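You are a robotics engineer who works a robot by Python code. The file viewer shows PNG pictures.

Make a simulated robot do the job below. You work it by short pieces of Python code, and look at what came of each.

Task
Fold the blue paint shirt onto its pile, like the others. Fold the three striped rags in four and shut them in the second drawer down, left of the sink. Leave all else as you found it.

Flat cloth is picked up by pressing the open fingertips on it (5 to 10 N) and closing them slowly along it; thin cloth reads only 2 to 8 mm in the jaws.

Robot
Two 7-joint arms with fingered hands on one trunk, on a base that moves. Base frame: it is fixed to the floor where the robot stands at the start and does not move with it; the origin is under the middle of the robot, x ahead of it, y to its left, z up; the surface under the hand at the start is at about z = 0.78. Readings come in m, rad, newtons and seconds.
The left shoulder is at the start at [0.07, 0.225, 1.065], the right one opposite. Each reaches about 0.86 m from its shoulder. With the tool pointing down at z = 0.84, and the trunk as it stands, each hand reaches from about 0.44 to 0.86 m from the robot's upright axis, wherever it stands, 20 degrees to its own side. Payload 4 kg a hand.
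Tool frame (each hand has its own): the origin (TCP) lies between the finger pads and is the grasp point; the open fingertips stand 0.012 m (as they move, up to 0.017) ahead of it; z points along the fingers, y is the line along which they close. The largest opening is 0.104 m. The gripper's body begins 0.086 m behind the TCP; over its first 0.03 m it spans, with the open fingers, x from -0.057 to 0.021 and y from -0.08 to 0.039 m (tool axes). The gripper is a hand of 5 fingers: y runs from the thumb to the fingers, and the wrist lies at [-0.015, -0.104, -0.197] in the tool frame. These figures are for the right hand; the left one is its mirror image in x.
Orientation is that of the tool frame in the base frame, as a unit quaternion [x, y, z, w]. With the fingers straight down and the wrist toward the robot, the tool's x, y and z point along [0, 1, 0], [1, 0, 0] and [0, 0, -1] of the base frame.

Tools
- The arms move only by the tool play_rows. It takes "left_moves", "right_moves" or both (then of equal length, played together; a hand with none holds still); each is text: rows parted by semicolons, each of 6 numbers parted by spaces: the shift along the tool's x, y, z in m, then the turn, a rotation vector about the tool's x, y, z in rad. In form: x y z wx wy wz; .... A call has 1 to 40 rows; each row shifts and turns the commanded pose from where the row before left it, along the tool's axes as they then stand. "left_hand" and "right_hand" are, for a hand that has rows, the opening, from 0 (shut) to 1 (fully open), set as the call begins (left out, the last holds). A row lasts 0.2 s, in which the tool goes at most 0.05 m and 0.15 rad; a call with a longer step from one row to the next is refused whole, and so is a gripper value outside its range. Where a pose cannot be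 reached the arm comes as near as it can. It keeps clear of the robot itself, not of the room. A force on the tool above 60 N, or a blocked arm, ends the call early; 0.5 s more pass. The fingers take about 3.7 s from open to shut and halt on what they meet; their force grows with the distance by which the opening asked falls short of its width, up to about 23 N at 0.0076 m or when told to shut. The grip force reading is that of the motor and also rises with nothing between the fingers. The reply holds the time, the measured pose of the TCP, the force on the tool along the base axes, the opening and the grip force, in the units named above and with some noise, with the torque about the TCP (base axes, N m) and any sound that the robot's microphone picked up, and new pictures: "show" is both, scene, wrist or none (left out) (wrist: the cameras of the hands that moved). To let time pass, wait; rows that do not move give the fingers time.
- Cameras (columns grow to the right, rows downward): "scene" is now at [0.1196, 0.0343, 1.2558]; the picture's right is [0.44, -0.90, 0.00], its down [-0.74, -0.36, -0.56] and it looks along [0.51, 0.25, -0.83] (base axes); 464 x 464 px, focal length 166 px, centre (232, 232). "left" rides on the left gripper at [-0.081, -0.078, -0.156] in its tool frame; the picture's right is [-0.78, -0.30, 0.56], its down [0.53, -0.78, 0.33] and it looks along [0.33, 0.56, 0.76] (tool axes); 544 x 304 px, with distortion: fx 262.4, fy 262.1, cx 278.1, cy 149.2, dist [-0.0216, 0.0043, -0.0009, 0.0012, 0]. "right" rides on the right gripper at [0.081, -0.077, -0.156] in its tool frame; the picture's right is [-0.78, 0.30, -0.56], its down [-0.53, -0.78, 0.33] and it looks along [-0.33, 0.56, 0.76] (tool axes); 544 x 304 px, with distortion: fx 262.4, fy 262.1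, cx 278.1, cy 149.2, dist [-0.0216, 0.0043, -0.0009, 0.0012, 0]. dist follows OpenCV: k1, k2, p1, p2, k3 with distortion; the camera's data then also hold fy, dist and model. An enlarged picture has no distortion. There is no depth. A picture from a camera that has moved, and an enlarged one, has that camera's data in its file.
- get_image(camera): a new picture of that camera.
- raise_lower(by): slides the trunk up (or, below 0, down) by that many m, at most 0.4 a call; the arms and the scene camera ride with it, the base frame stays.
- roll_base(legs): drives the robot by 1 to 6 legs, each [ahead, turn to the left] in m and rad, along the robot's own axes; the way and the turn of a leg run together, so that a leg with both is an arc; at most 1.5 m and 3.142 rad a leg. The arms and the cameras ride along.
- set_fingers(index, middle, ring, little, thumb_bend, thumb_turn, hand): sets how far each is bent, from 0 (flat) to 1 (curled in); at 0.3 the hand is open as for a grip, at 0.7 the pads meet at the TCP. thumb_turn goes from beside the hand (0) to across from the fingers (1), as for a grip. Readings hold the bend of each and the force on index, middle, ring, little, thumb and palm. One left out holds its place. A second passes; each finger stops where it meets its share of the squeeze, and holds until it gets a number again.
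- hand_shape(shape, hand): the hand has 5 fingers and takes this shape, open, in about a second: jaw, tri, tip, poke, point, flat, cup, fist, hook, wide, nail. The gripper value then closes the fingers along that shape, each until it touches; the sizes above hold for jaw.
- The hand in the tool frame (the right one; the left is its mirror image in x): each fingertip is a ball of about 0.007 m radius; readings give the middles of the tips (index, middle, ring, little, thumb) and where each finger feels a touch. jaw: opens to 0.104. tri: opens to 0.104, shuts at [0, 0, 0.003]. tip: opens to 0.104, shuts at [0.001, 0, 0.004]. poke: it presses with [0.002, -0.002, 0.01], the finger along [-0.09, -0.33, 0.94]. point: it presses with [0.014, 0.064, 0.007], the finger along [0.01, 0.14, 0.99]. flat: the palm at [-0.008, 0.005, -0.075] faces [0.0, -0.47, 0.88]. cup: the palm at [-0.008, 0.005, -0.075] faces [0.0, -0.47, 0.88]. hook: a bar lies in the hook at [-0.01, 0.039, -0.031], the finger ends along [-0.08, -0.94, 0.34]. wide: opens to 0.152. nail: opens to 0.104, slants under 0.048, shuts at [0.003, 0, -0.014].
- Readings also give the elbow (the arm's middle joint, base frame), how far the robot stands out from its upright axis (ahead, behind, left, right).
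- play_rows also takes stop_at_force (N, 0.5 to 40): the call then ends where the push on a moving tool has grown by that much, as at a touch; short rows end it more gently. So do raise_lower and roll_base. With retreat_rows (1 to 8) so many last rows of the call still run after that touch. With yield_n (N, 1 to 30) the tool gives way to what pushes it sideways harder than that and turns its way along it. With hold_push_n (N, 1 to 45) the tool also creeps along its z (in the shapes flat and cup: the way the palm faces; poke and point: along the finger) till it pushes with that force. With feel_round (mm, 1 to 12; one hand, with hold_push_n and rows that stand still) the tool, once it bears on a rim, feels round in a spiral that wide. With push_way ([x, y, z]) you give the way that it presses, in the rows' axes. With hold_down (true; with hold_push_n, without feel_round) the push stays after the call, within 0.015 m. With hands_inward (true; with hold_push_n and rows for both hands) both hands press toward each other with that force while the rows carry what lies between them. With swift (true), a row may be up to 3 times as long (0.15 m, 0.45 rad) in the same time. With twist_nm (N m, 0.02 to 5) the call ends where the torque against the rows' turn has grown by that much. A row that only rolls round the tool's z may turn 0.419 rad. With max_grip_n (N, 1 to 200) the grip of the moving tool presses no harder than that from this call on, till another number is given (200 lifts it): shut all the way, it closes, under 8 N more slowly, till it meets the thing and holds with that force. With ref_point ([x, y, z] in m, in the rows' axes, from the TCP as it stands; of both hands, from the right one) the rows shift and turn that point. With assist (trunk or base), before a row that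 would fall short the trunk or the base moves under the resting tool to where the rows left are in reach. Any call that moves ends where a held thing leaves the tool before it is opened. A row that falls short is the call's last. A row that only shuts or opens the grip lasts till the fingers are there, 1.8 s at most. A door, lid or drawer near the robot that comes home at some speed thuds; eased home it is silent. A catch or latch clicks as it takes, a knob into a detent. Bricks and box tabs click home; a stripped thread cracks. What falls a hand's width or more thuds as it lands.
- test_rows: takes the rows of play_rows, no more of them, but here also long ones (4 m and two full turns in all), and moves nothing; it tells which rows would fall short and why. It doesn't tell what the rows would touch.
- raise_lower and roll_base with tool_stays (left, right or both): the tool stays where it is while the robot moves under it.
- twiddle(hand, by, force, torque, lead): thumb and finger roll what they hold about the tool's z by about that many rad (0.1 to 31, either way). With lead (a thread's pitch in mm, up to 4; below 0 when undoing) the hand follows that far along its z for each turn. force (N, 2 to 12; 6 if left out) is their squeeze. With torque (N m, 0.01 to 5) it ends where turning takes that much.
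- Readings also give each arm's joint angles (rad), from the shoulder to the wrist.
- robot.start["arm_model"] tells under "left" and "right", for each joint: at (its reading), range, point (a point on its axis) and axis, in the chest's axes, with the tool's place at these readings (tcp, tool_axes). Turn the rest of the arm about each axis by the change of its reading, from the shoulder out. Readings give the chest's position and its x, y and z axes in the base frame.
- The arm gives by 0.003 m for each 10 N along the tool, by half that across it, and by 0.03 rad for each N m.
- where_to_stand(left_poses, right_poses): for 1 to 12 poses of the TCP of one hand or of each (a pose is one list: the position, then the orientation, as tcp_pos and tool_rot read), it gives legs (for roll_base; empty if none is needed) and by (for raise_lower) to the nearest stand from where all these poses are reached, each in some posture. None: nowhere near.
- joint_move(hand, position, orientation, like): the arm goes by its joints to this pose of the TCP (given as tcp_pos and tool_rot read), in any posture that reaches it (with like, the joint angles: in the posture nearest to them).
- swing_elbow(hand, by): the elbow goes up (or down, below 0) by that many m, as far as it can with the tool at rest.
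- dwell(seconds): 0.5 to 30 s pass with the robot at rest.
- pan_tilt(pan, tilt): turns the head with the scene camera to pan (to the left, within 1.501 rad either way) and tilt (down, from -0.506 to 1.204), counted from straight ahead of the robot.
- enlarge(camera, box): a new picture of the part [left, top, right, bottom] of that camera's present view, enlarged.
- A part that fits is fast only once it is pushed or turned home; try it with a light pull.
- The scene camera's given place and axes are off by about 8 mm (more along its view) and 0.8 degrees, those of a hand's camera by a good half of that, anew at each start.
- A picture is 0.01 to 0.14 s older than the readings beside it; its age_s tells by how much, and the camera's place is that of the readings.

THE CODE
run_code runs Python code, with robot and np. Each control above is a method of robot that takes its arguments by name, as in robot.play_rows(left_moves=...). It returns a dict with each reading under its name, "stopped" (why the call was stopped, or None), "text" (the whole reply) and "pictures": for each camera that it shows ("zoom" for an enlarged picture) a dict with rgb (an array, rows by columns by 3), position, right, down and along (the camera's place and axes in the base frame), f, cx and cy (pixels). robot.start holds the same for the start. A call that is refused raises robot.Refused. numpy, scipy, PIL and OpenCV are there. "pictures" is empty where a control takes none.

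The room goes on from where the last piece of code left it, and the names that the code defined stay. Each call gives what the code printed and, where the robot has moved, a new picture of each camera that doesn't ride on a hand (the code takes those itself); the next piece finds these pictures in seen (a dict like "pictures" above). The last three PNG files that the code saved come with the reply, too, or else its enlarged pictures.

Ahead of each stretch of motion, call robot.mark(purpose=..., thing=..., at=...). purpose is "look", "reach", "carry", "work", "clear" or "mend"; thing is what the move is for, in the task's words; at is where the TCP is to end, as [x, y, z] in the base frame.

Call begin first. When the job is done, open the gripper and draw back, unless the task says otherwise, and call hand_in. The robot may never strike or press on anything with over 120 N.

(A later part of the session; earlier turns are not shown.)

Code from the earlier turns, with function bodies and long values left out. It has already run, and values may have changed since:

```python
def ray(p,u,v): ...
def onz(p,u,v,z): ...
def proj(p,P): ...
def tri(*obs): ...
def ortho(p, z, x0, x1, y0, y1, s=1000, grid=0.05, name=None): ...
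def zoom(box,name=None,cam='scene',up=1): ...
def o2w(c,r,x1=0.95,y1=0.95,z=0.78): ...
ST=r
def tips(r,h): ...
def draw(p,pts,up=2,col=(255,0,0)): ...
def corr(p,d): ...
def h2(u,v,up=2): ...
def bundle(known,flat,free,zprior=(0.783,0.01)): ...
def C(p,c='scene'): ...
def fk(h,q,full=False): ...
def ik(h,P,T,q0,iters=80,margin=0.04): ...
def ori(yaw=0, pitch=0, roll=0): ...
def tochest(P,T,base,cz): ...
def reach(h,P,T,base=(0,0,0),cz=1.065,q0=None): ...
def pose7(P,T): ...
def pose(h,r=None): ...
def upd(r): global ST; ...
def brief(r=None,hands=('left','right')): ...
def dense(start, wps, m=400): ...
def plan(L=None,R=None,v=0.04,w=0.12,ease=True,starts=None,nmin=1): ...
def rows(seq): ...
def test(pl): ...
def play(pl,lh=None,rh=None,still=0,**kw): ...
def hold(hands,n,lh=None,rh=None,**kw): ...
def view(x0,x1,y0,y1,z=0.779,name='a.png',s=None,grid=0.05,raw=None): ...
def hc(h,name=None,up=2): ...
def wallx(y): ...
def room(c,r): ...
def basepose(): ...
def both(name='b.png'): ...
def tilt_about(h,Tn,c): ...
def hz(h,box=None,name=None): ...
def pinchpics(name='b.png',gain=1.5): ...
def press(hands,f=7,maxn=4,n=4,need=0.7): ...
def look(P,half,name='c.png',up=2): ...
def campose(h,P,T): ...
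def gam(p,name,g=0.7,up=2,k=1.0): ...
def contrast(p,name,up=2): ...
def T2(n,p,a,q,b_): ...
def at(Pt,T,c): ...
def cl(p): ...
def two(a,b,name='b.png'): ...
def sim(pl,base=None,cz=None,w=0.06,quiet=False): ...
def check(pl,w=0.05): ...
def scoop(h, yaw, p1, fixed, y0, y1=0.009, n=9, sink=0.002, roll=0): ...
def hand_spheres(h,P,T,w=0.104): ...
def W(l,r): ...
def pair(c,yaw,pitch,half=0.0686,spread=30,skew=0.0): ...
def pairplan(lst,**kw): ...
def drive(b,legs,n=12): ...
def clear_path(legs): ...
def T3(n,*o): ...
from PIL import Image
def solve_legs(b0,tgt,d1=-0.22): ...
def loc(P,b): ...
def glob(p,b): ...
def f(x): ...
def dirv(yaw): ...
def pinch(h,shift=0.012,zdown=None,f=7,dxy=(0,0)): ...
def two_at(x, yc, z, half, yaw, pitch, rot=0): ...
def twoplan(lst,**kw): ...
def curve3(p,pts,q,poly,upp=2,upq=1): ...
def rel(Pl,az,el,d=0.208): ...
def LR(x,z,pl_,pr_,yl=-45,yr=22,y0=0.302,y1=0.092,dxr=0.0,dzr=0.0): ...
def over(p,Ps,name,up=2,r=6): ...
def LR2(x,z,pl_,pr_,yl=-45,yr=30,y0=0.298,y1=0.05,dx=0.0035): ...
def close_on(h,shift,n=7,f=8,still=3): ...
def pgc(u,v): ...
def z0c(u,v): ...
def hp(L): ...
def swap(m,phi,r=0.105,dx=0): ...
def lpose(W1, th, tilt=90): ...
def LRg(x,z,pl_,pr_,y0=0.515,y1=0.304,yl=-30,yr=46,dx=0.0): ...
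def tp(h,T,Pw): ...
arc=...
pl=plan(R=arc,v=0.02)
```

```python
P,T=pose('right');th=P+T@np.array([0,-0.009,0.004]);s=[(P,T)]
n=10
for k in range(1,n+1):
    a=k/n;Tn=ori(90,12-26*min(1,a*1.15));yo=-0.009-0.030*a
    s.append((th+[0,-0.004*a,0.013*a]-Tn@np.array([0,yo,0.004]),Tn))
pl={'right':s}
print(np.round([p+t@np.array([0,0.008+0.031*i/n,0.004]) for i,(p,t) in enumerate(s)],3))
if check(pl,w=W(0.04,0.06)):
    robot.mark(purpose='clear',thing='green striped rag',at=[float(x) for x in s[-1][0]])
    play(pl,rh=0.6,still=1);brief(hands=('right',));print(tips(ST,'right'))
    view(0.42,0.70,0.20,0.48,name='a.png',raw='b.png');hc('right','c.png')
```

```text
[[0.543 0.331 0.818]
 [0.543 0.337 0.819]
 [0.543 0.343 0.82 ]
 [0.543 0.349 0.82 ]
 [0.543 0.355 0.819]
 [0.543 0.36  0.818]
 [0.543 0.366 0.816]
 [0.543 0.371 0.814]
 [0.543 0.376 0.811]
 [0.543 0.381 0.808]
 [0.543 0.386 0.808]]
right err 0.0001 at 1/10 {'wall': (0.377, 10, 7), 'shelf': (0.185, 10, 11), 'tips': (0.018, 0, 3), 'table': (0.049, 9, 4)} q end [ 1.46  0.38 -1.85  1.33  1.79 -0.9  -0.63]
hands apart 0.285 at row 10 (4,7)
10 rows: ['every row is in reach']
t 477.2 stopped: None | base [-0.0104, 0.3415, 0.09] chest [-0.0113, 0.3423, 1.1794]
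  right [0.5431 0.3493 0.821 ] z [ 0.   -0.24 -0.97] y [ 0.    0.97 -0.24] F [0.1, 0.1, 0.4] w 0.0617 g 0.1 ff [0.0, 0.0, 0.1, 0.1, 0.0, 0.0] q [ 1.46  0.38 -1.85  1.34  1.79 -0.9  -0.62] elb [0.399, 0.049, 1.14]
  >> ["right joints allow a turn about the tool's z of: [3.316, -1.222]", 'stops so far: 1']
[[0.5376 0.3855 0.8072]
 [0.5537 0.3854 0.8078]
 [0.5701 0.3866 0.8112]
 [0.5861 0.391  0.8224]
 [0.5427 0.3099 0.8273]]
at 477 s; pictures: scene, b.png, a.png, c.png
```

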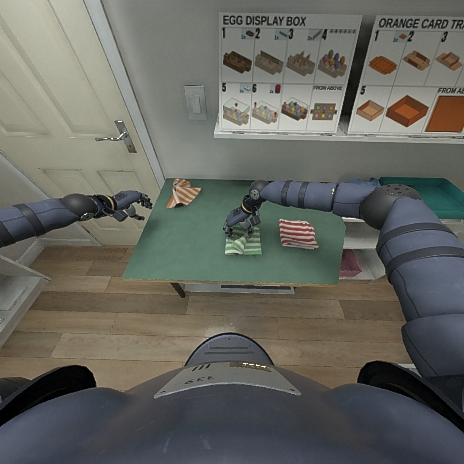

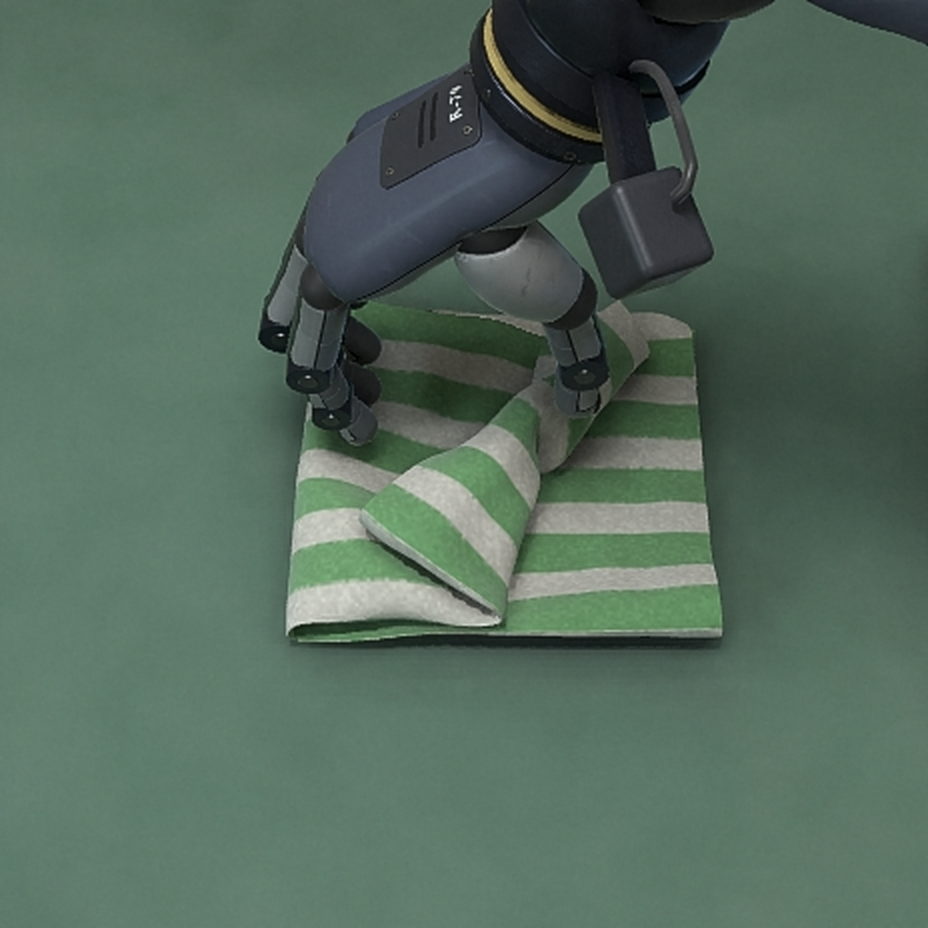

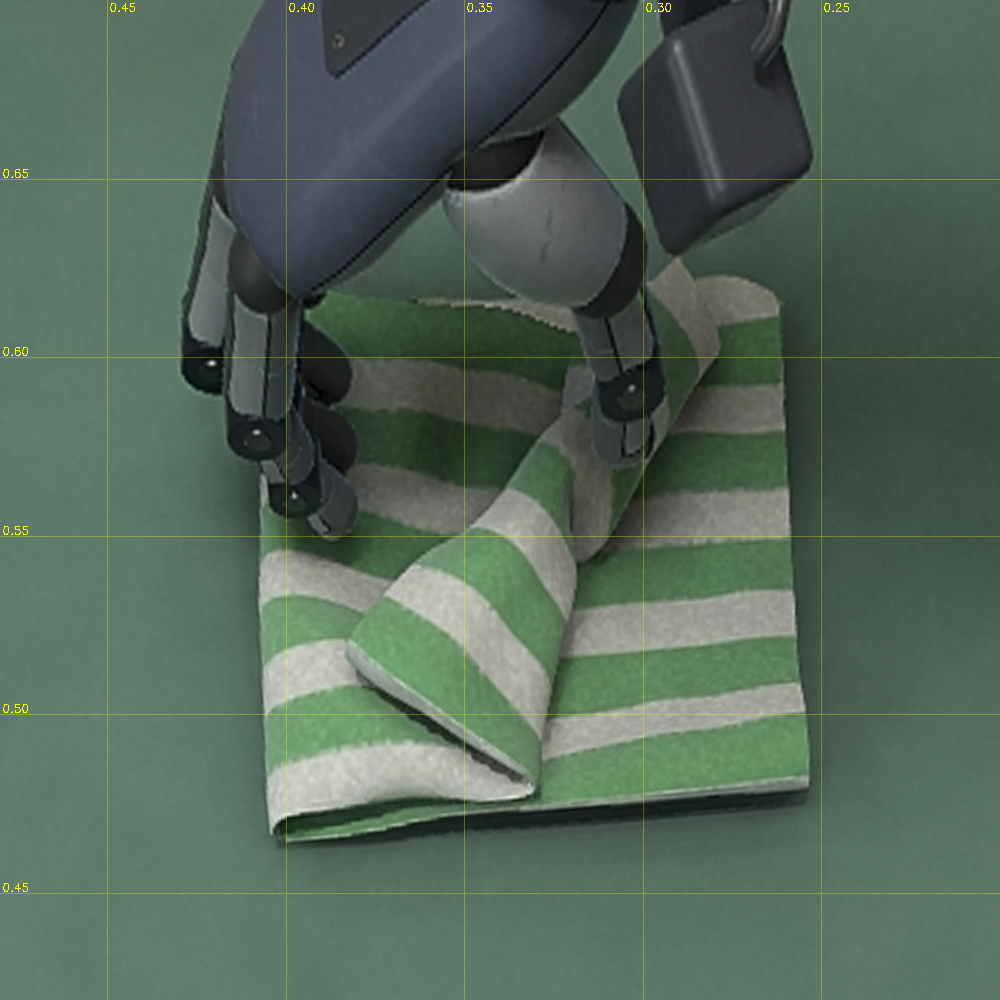

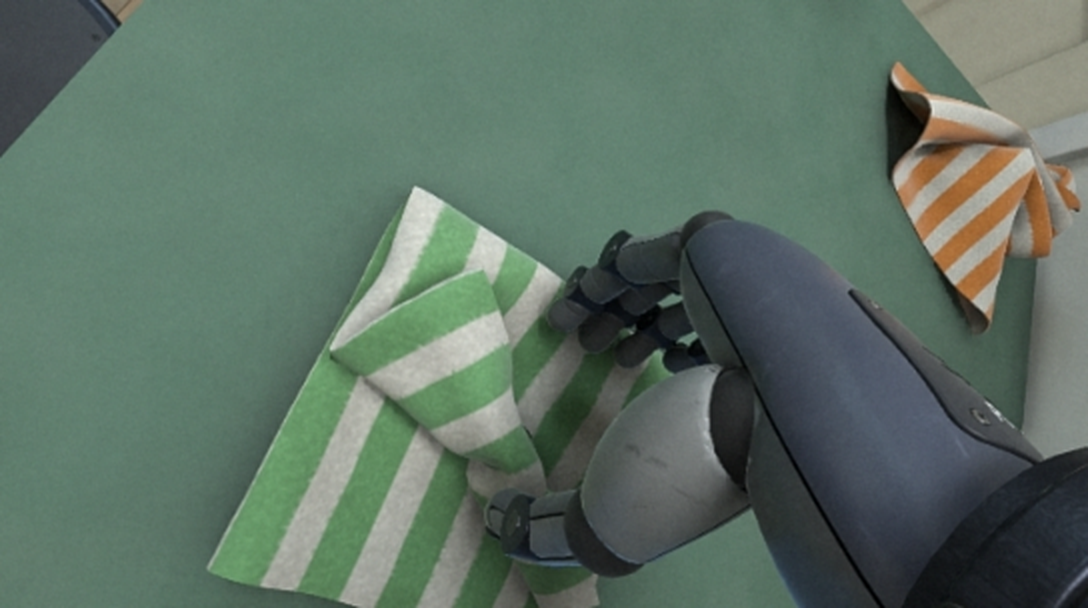

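```python
zz=view(0.42,0.70,0.20,0.48,name='a.png',raw='b.png');q=hc('right','c.png');p=C(zz)
T2('corner',p,(361,516),q,(483,269))
T2('crease near',p,(503,625),q,(331,351))
T2('edge w1',p,(420,464),q,(503,315))
T2('edge w2',p,(487,425),q,(514,400))
T2('fold near',p,(288,630),q,(414,187))
T2('right near',p,(722,630),q,(210,570))
```

```text
corner [0.4985 0.381  0.8083] 0.0
crease near [0.47   0.3302 0.7913] 0.0003
edge w1 [0.5065 0.3625 0.8316] 0.0007
edge w2 [0.5225 0.3405 0.8341] 0.0002
fold near [0.4628 0.4021 0.7876] 0.001
right near [0.4756 0.2555 0.7895] 0.0004
at 477 s; pictures: b.png, a.png, c.png
```

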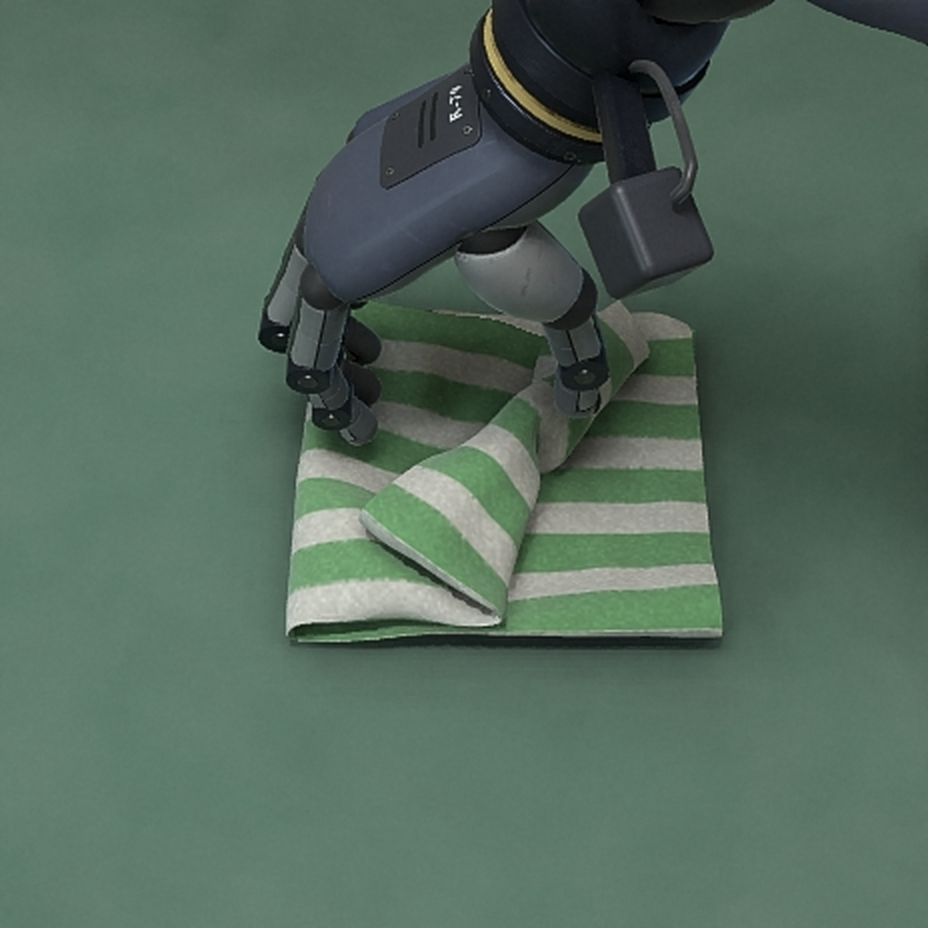

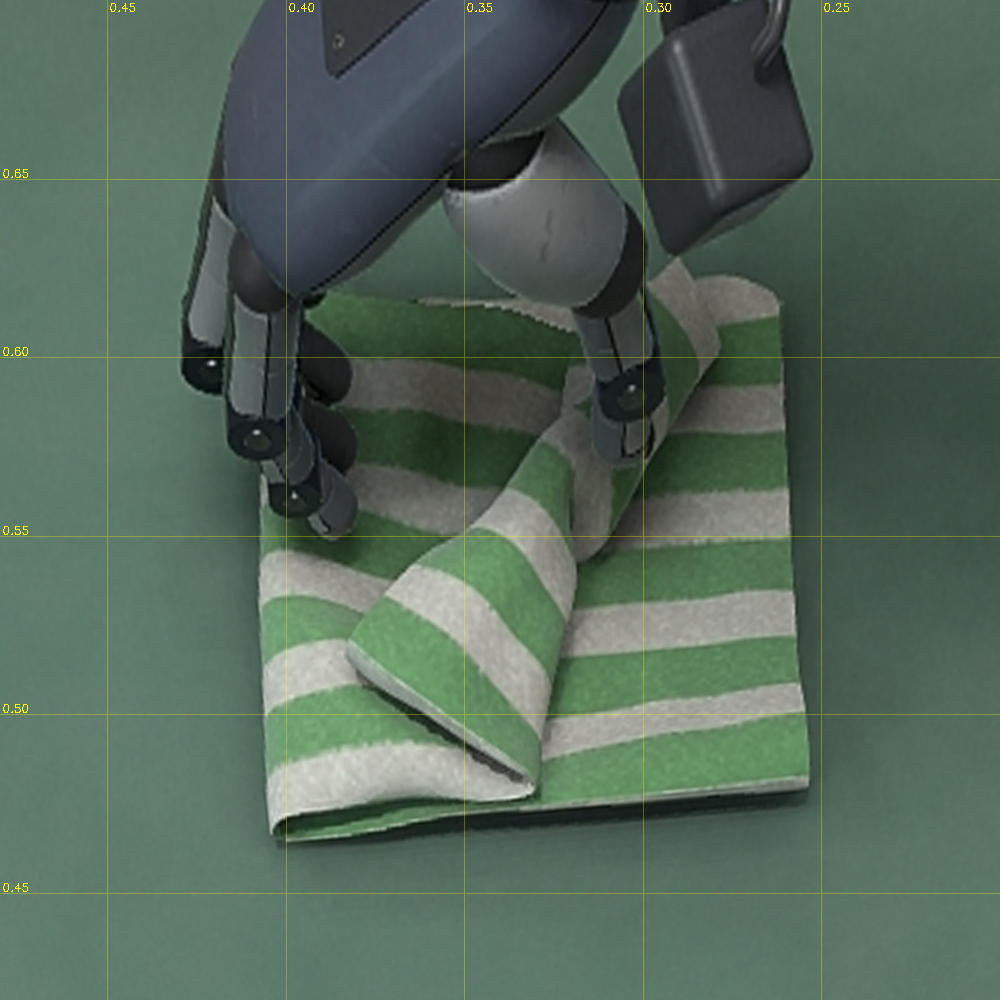

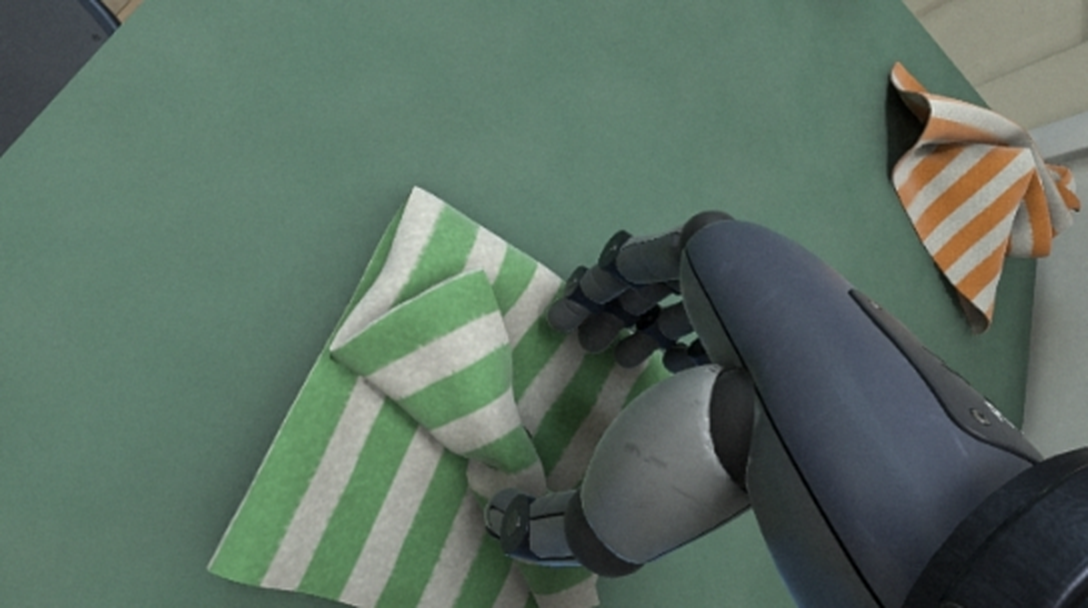

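```python
P,T=pose('right');ci=T.T@(tips(ST,'right')[0]-P);TT=ori(90,-16)
R=[at([0.520,0.368,0.806],TT,ci),at([0.511,0.335,0.805],TT,ci),at([0.510,0.295,0.803],TT,ci),at([0.512,0.262,0.802],TT,ci),at([0.515,0.248,0.812],TT,ci),at([0.53,0.25,0.85],TT,ci)]
pl=plan(R=R,v=0.015)
if check(pl,w=W(0.04,0.06)):
    robot.mark(purpose='work',thing='green striped rag',at=[float(x) for x in R[3][0]])
    play(pl,still=1);brief(hands=('right',))
    zz=view(0.42,0.70,0.20,0.48,name='a.png',raw='b.png');q=hc('right','c.png');p=C(zz)
```

```text
right err 0.0001 at 15/15 {'wall': (0.377, 0, 7), 'shelf': (0.186, 0, 11), 'tips': (0.014, 10, 0), 'table': (0.043, 9, 4)} q end [ 1.57  0.73 -1.87  1.56  1.83 -0.99 -0.76]
hands apart 0.285 at row 0 (4,7)
15 rows: ['every row is in reach']
t 480.7 stopped: None | base [-0.0104, 0.3415, 0.09] chest [-0.0115, 0.3422, 1.1821]
  right [0.5362 0.2143 0.8661] z [-0.   -0.28 -0.96] y [-0.    0.96 -0.28] F [1.6, -0.2, 2.1] w 0.0617 g 0.0 ff [0.1, 0.0, 0.0, 0.0, 0.1, 0.1] q [ 1.57  0.73 -1.87  1.56  1.84 -0.99 -0.76] elb [0.356, -0.055, 1.176]
  >> ["right joints allow a turn about the tool's z of: [3.316, -2.443]", 'stops so far: 1']
at 481 s; pictures: scene, b.png, a.png, c.png
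```

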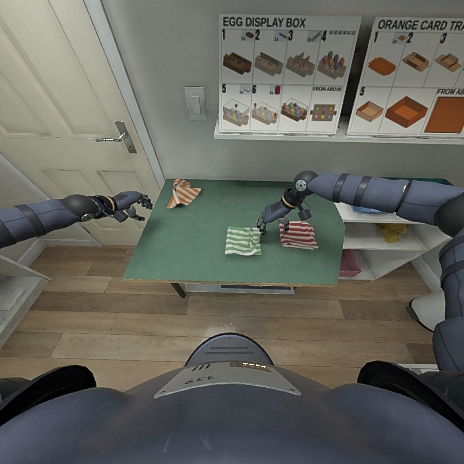

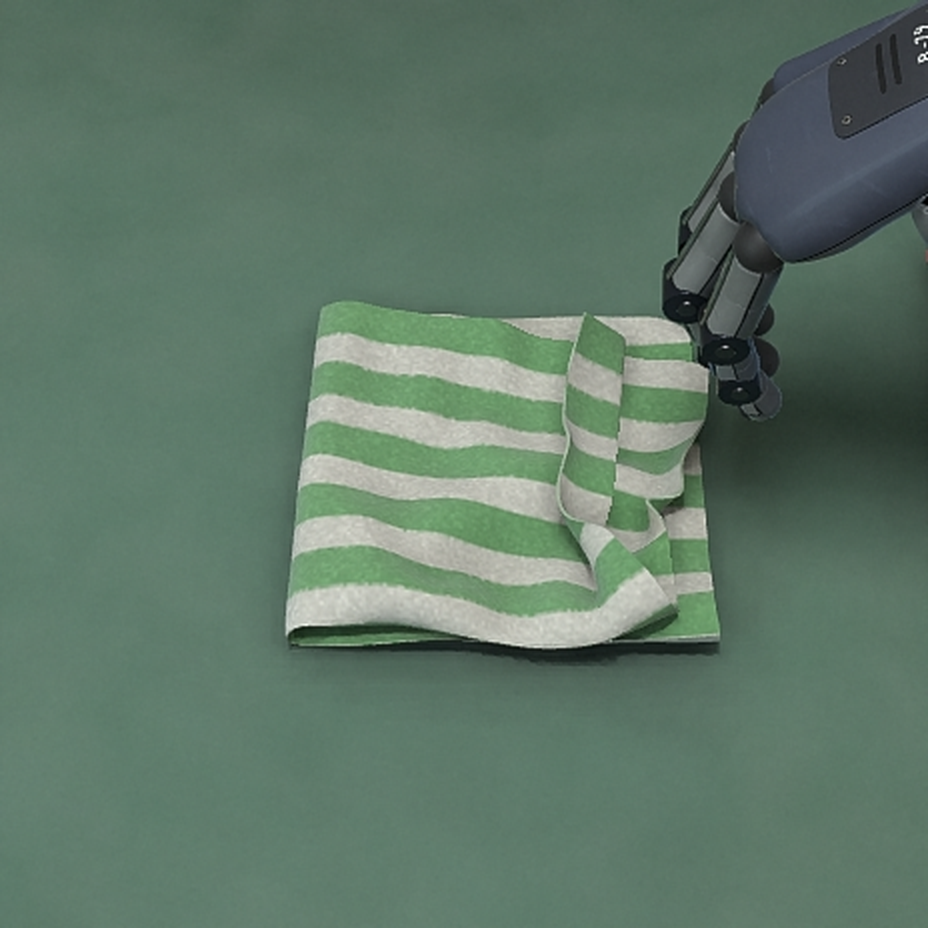

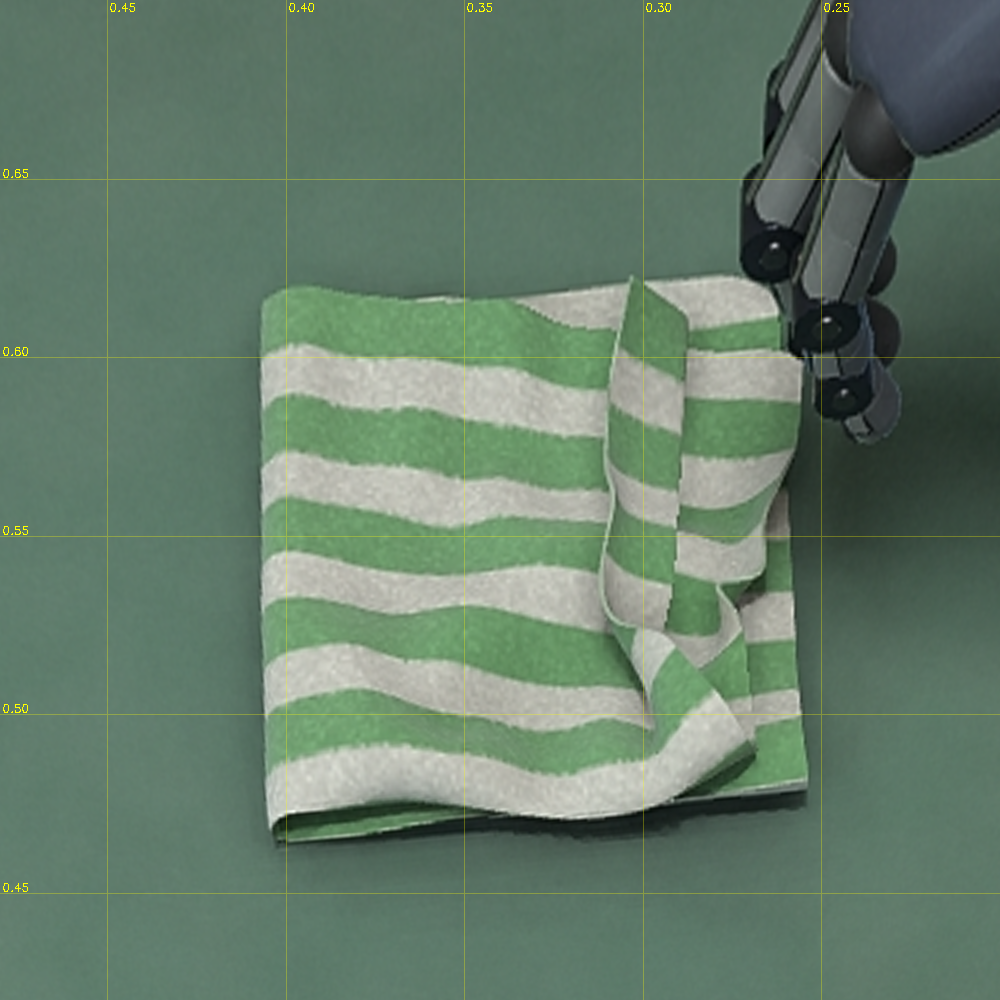

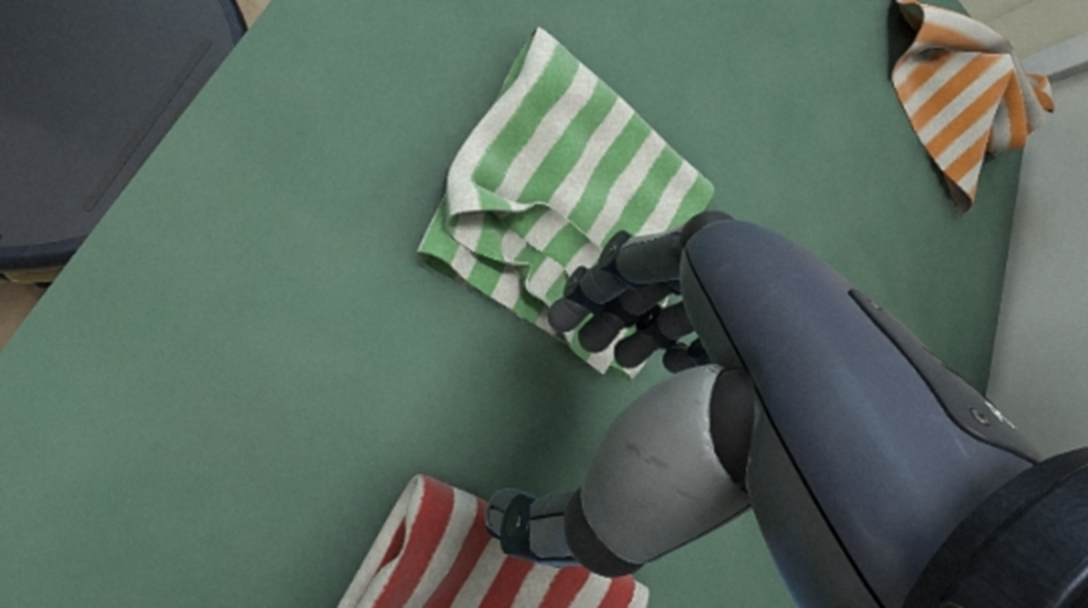

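```python
R=[at([0.535,0.31,0.853],TT,ci),at([0.535,0.345,0.832],TT,ci),at([0.535,0.343,0.805],TT,ci),at([0.535,0.32,0.7995],TT,ci),at([0.535,0.29,0.7975],TT,ci),at([0.535,0.262,0.7965],TT,ci),at([0.535,0.25,0.803],TT,ci),at([0.54,0.25,0.86],TT,ci)]
p1=plan(R=R[:3],v=0.028,ease=False);p2=plan(R=R[3:7],v=0.013,starts={'right':R[2]},ease=False);p3=plan(R=R[7:],v=0.025,starts={'right':R[6]})
pl={'right':p1['right']+p2['right'][1:]+p3['right'][1:]}
if check(pl,w=W(0.04,0.06)):
    robot.mark(purpose='work',thing='green striped rag',at=[float(x) for x in R[6][0]])
    play(pl,still=1);brief(hands=('right',))
    zz=view(0.42,0.70,0.20,0.48,name='a.png',raw='b.png');q=hc('right','c.png');p=C(zz)
```

```text
right err 0.0003 at 12/17 {'wall': (0.381, 4, 7), 'shelf': (0.182, 17, 11), 'tips': (0.009, 12, 0), 'table': (0.038, 12, 4)} q end [ 1.58  0.72 -1.86  1.52  1.86 -1.02 -0.78]
hands apart 0.311 at row 4 (12,6)
17 rows: ['every row is in reach']
t 484.5 stopped: None | base [-0.0104, 0.3415, 0.09] chest [-0.0113, 0.3423, 1.1793]
  right [0.5451 0.215  0.8746] z [-0.   -0.28 -0.96] y [-0.    0.96 -0.28] F [2.3, -0.9, 1.7] w 0.0619 g 0.0 ff [0.0, 0.1, 0.0, 0.0, 0.0, 0.0] q [ 1.58  0.72 -1.85  1.52  1.86 -1.03 -0.78] elb [0.358, -0.052, 1.176]
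  >> ["right joints allow a turn about the tool's z of: [3.491, -2.269]", 'stops so far: 1']
at 485 s; pictures: scene, b.png, a.png, c.png
```

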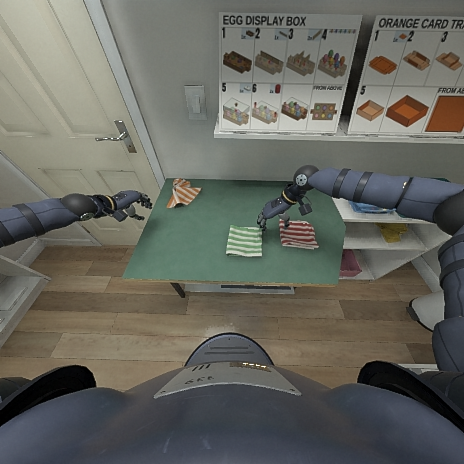

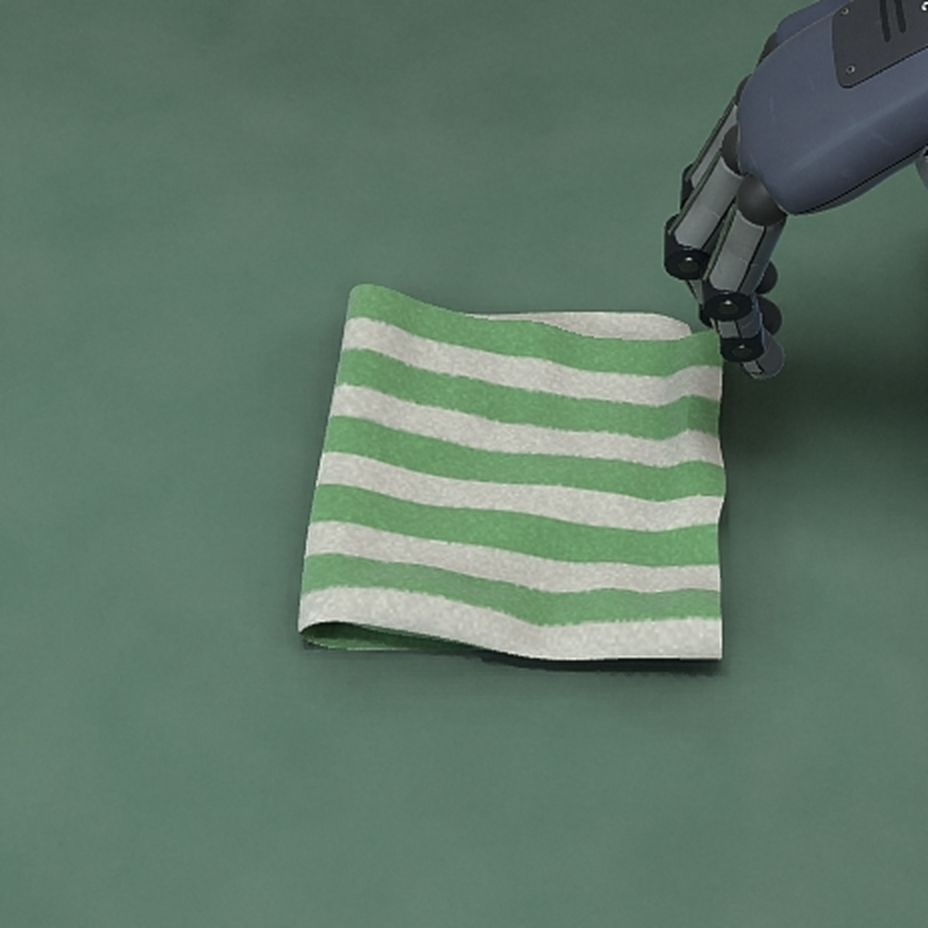

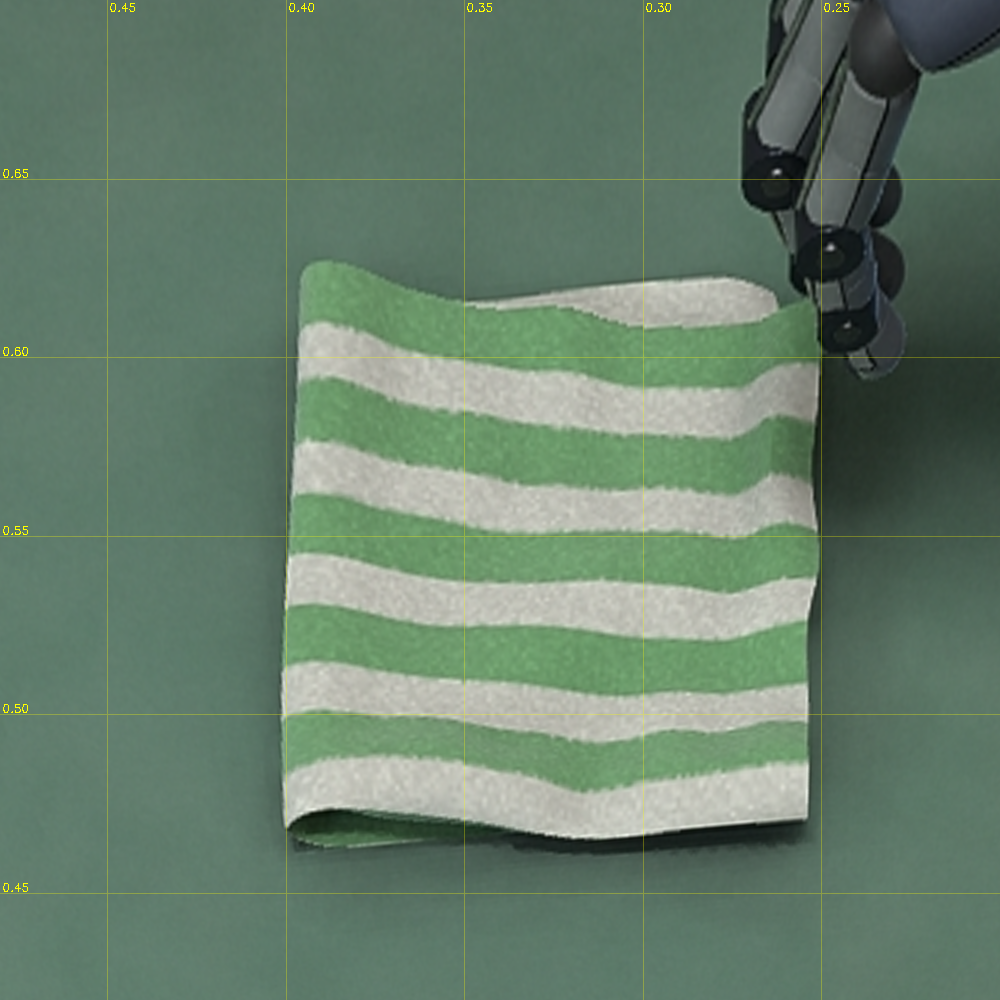

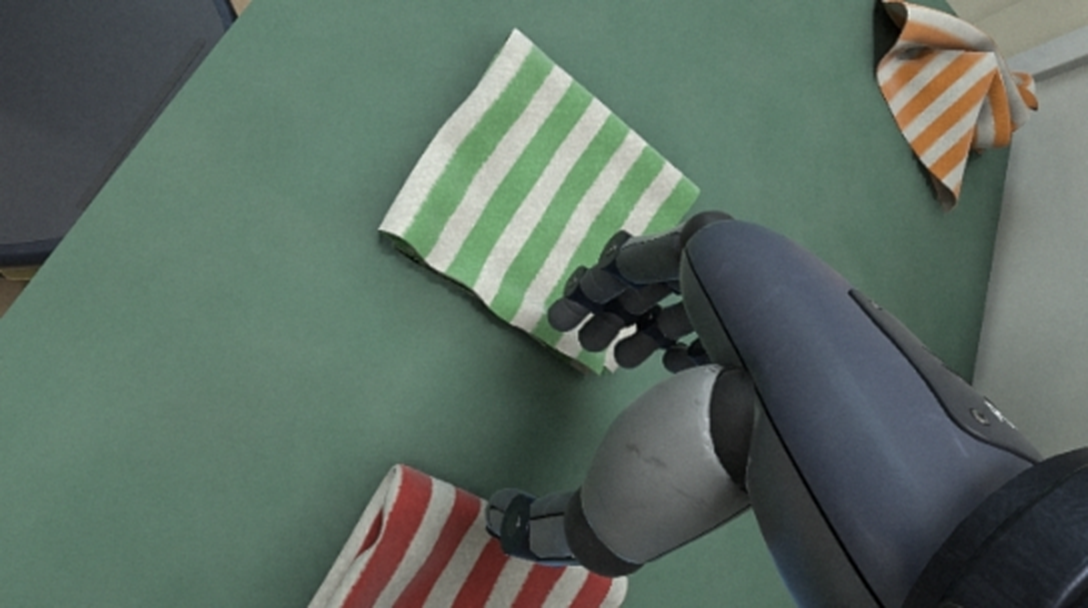

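```python
po=look([0.82,0.67,0.80],0.17,'a.png')
ql=hc('left','b.png');qr=hc('right')
uv=proj(qr,[[0.82,0.67,0.80]])[0];print(uv)
zr=hz('right',[420,0,544,124],'c.png')
print(proj(ql,[[0.82,0.67,0.80]]))
```

```text
[479.6323  48.907 ]
[[289.3202 101.7311]]
at 485 s; pictures: a.png, b.png, c.png
```

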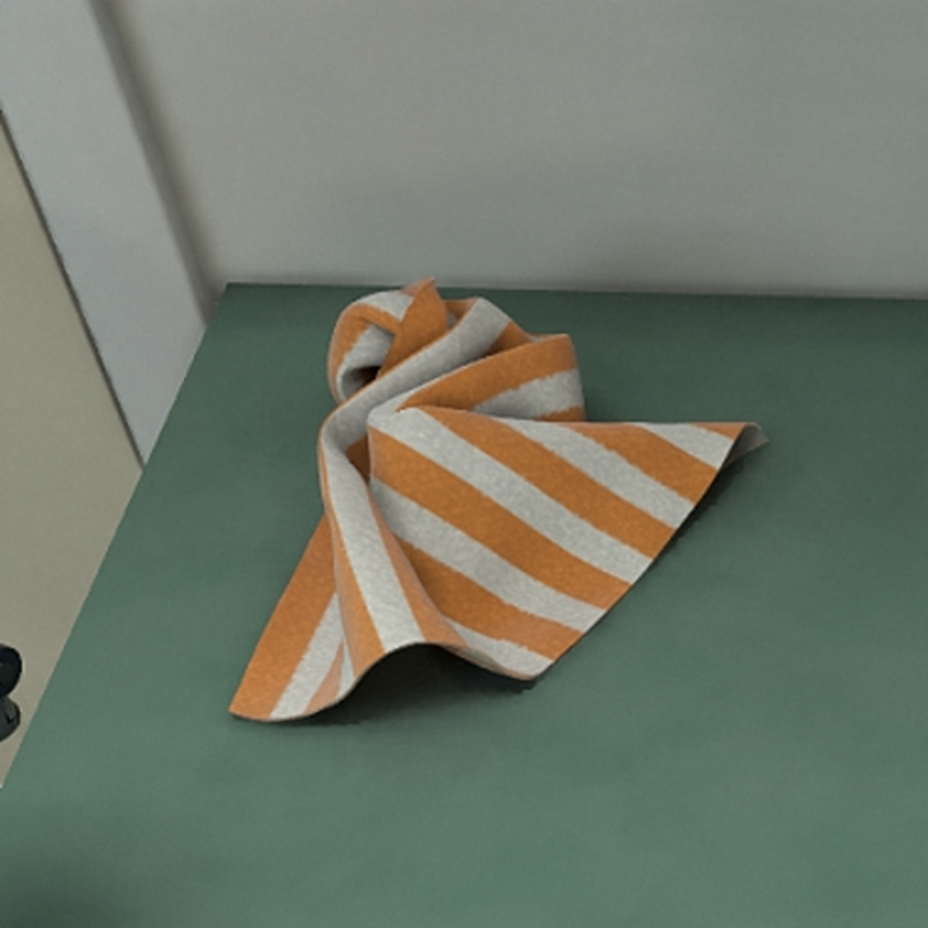

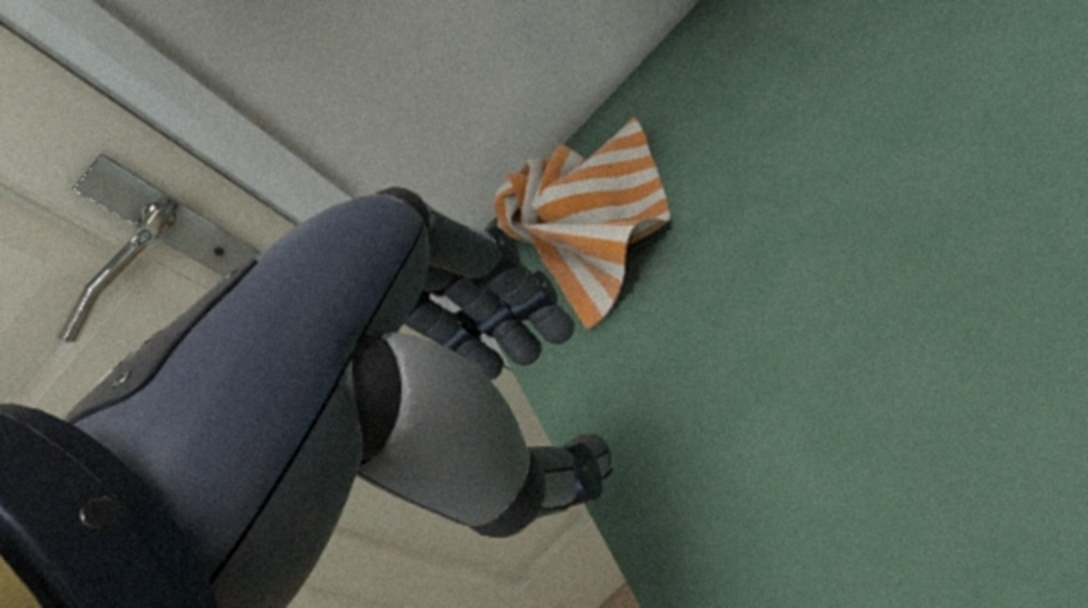

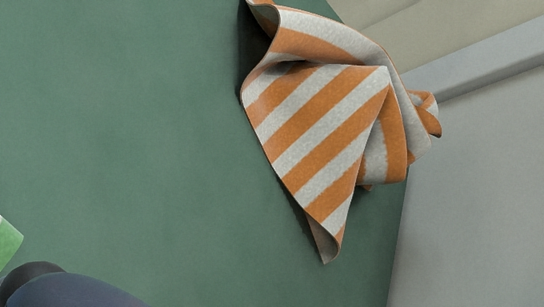

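```python
zl=hz('left',[230,45,370,175],'b.png')
im=Image.open('b.png');print(im.size);im.resize((im.width*2,im.height*2),Image.LANCZOS).save('b.png')
zr=hz('right',[425,0,535,110],'c.png');im=Image.open('c.png');print(im.size);im.resize((im.width*2,im.height*2),Image.LANCZOS).save('c.png')
```

```text
(544, 307)
(544, 307)
at 485 s; pictures: b.png, c.png
```

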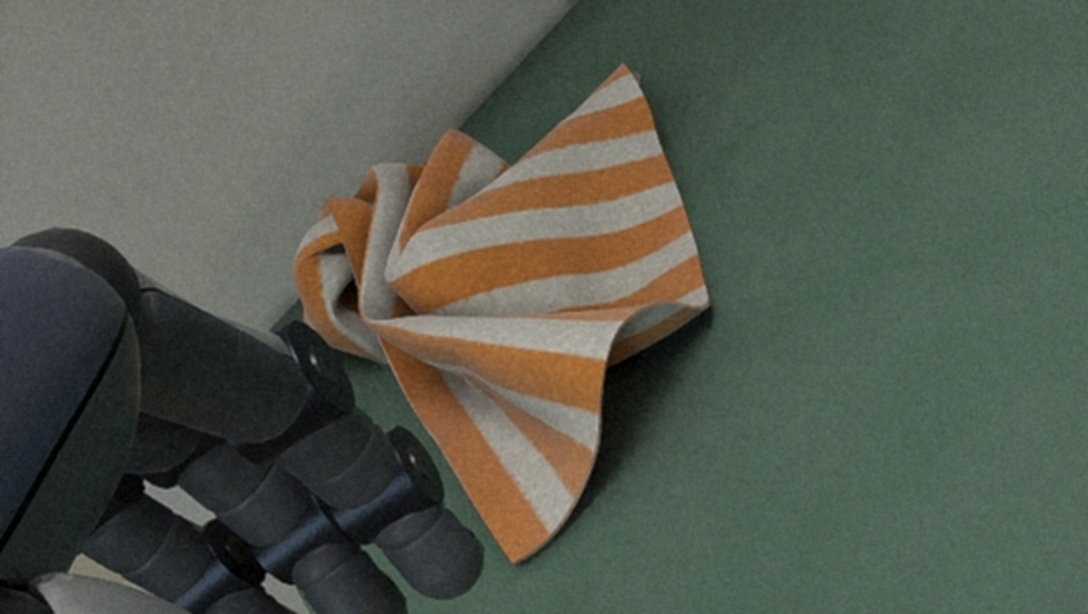

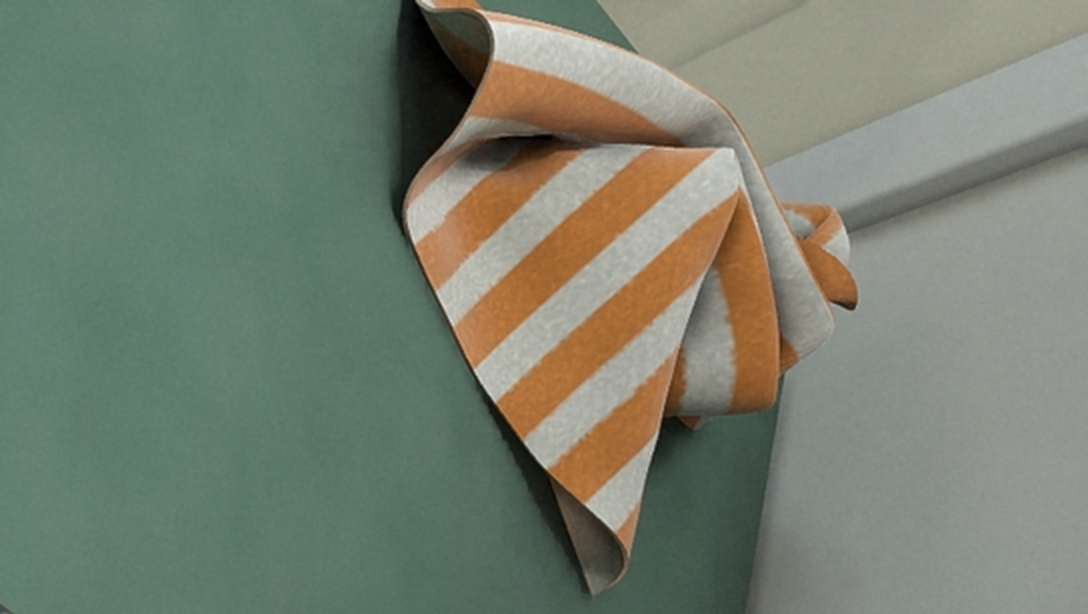

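```python
E={}
E['c0']=T3('orange corner',(po,(229,713)),(zl,(515,563)))
E['s1']=T3('o/w 1',(po,(269,719)),(zl,(551,534)))
E['s2']=T3('w/o 2',(po,(303,715)),(zl,(576,500)))
E['s3']=T3('o/w 3',(po,(337,699)),(zl,(596,454)))
E['s4']=T3('w/o 4',(po,(356,682)),(zl,(600,415)))
E['s5']=T3('o/w 5',(po,(384,653)),(zl,(607,361)),(zr,(494,24)))
E['s6']=T3('w/o 6',(po,(425,642)),(zl,(623,321)),(zr,(491,60)))
E['s7']=T3('o/w 7',(po,(466,648)),(zr,(466,115)))
E['k']=T3('kink',(po,(532,679)),(zl,(709,306)),(zr,(404,210)))
E['s11']=T3('w/o',(po,(554,661)),(zl,(702,286)),(zr,(413,245)))
E['s18']=T3('o/w 18',(po,(717,470)),(zl,(643,96)),(zr,(585,504)))
E['s19']=T3('w/o 19',(po,(736,438)),(zl,(632,73)),(zr,(617,532)))
E['c1']=T3('white corner',(po,(769,441)),(zr,(592,596)))
T3('apex',(po,(370,415)),(zl,(387,272)),(zr,(733,149)))
T3('far tip',(po,(432,280)),(zl,(328,198)),(zr,(855,308)))
```

```text
orange corner [0.7081 0.728  0.7846] [0.0018, 0.0018]
o/w 1 [0.7075 0.714  0.7837] [0.0018, 0.0018]
w/o 2 [0.7078 0.7015 0.7864] [0.0018, 0.0018]
o/w 3 [0.7085 0.6877 0.7939] [0.0013, 0.0013]
w/o 4 [0.7085 0.6789 0.8031] [0.0017, 0.0017]
o/w 5 [0.7097 0.6669 0.8145] [0.0007, 0.0017, 0.0012]
w/o 6 [0.715  0.6551 0.8151] [0.0013, 0.0032, 0.0029]
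o/w 7 [0.7202 0.6433 0.8061] [0.0017, 0.0017]
kink [0.7343 0.6305 0.7827] [0.0015, 0.0031, 0.0027]
w/o [0.7456 0.6262 0.7808] [0.0018, 0.0038, 0.0034]
o/w 18 [0.8392 0.5852 0.7932] [0.0017, 0.0032, 0.0028]
w/o 19 [0.8516 0.5806 0.7975] [0.0023, 0.0026, 0.0029]
white corner [0.8673 0.571  0.7832] [0.0017, 0.0017]
apex [0.8082 0.6964 0.8324] [0.0013, 0.0029, 0.0031]
far tip [0.8871 0.6955 0.8338] [0.0011, 0.0028, 0.0026]
at 485 s; pictures: none, as the robot has not moved
```

```python
print(onz(zr,*h2(552,480),0.783),onz(zr,*h2(575,550),0.783))
cth=lambda o:[0,-0.008-0.052*o,0.003]
GR=at([0.847,0.602,0.790],ori(75,46),cth(0.5));GL=at([0.728,0.69,0.795],ori(0,46),cth(0.5))
print(GR[0],GL[0])
for b in [(0.155,0.378,0.35),(0.175,0.385,0.38),(0.12,0.37,0.35),(0.19,0.39,0.42)]:
  for cz in (1.178,1.10):
    out=[]
    for h,G in (('right',GR),('left',GL)):
        q,e=reach(h,*G,b,cz,np.array(ST[h+'_joint angles']));out.append((h,round(e,4),np.round(q,2)))
    print(b,cz,out)
```

```text
[0.8303 0.5939 0.783 ] [0.8503 0.5789 0.783 ]
[0.8526 0.6227 0.8165] [0.7495 0.69   0.8215]
(0.155, 0.378, 0.35) 1.178 [('right', np.float64(0.0003), array([ 0.94,  0.1 , -0.82,  0.42,  2.49, -0.75, -1.93])), ('left', np.float64(0.0003), array([ 0.51,  0.49, -0.9 ,  1.49, -0.74, -0.36,  1.47]))]
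(0.155, 0.378, 0.35) 1.1 [('right', np.float64(0.0001), array([ 0.97,  0.28, -0.97,  0.83,  2.41, -0.54, -1.59])), ('left', np.float64(0.0001), array([ 0.76,  0.65, -1.13,  1.68, -0.46, -0.56,  1.45]))]
(0.175, 0.385, 0.38) 1.178 [('right', np.float64(0.0002), array([ 0.82,  0.25, -0.84,  0.75,  2.44, -0.61, -1.81])), ('left', np.float64(0.0003), array([ 0.51,  0.5 , -0.95,  1.54, -0.75, -0.4 ,  1.49]))]
(0.175, 0.385, 0.38) 1.1 [('right', np.float64(0.0001), array([ 0.9 ,  0.4 , -0.98,  1.04,  2.37, -0.45, -1.51])), ('left', np.float64(0.0), array([ 0.76,  0.65, -1.17,  1.74, -0.47, -0.59,  1.45]))]
(0.12, 0.37, 0.35) 1.178 [('right', np.float64(0.0213), array([ 1.06, -0.  , -0.83,  0.13,  2.56, -0.84, -2.03])), ('left', np.float64(0.0001), array([ 0.55,  0.39, -0.83,  1.33, -0.71, -0.26,  1.39]))]
(0.12, 0.37, 0.35) 1.1 [('right', np.float64(0.0003), array([ 1.09,  0.12, -0.92,  0.42,  2.49, -0.73, -1.76])), ('left', np.float64(0.0001), array([ 0.79,  0.57, -1.09,  1.53, -0.42, -0.47,  1.4 ]))]
(0.19, 0.39, 0.42) 1.178 [('right', np.float64(0.0001), array([ 0.73,  0.36, -0.82,  0.94,  2.41, -0.53, -1.75])), ('left', np.float64(0.0002), array([ 0.51,  0.49, -0.99,  1.57, -0.75, -0.41,  1.48]))]
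(0.19, 0.39, 0.42) 1.1 [('right', np.float64(0.0001), array([ 0.85,  0.51, -0.97,  1.19,  2.35, -0.38, -1.45])), ('left', np.float64(0.0), array([ 0.76,  0.62, -1.2 ,  1.76, -0.47, -0.61,  1.44]))]
at 485 s; pictures: none, as the robot has not moved
```

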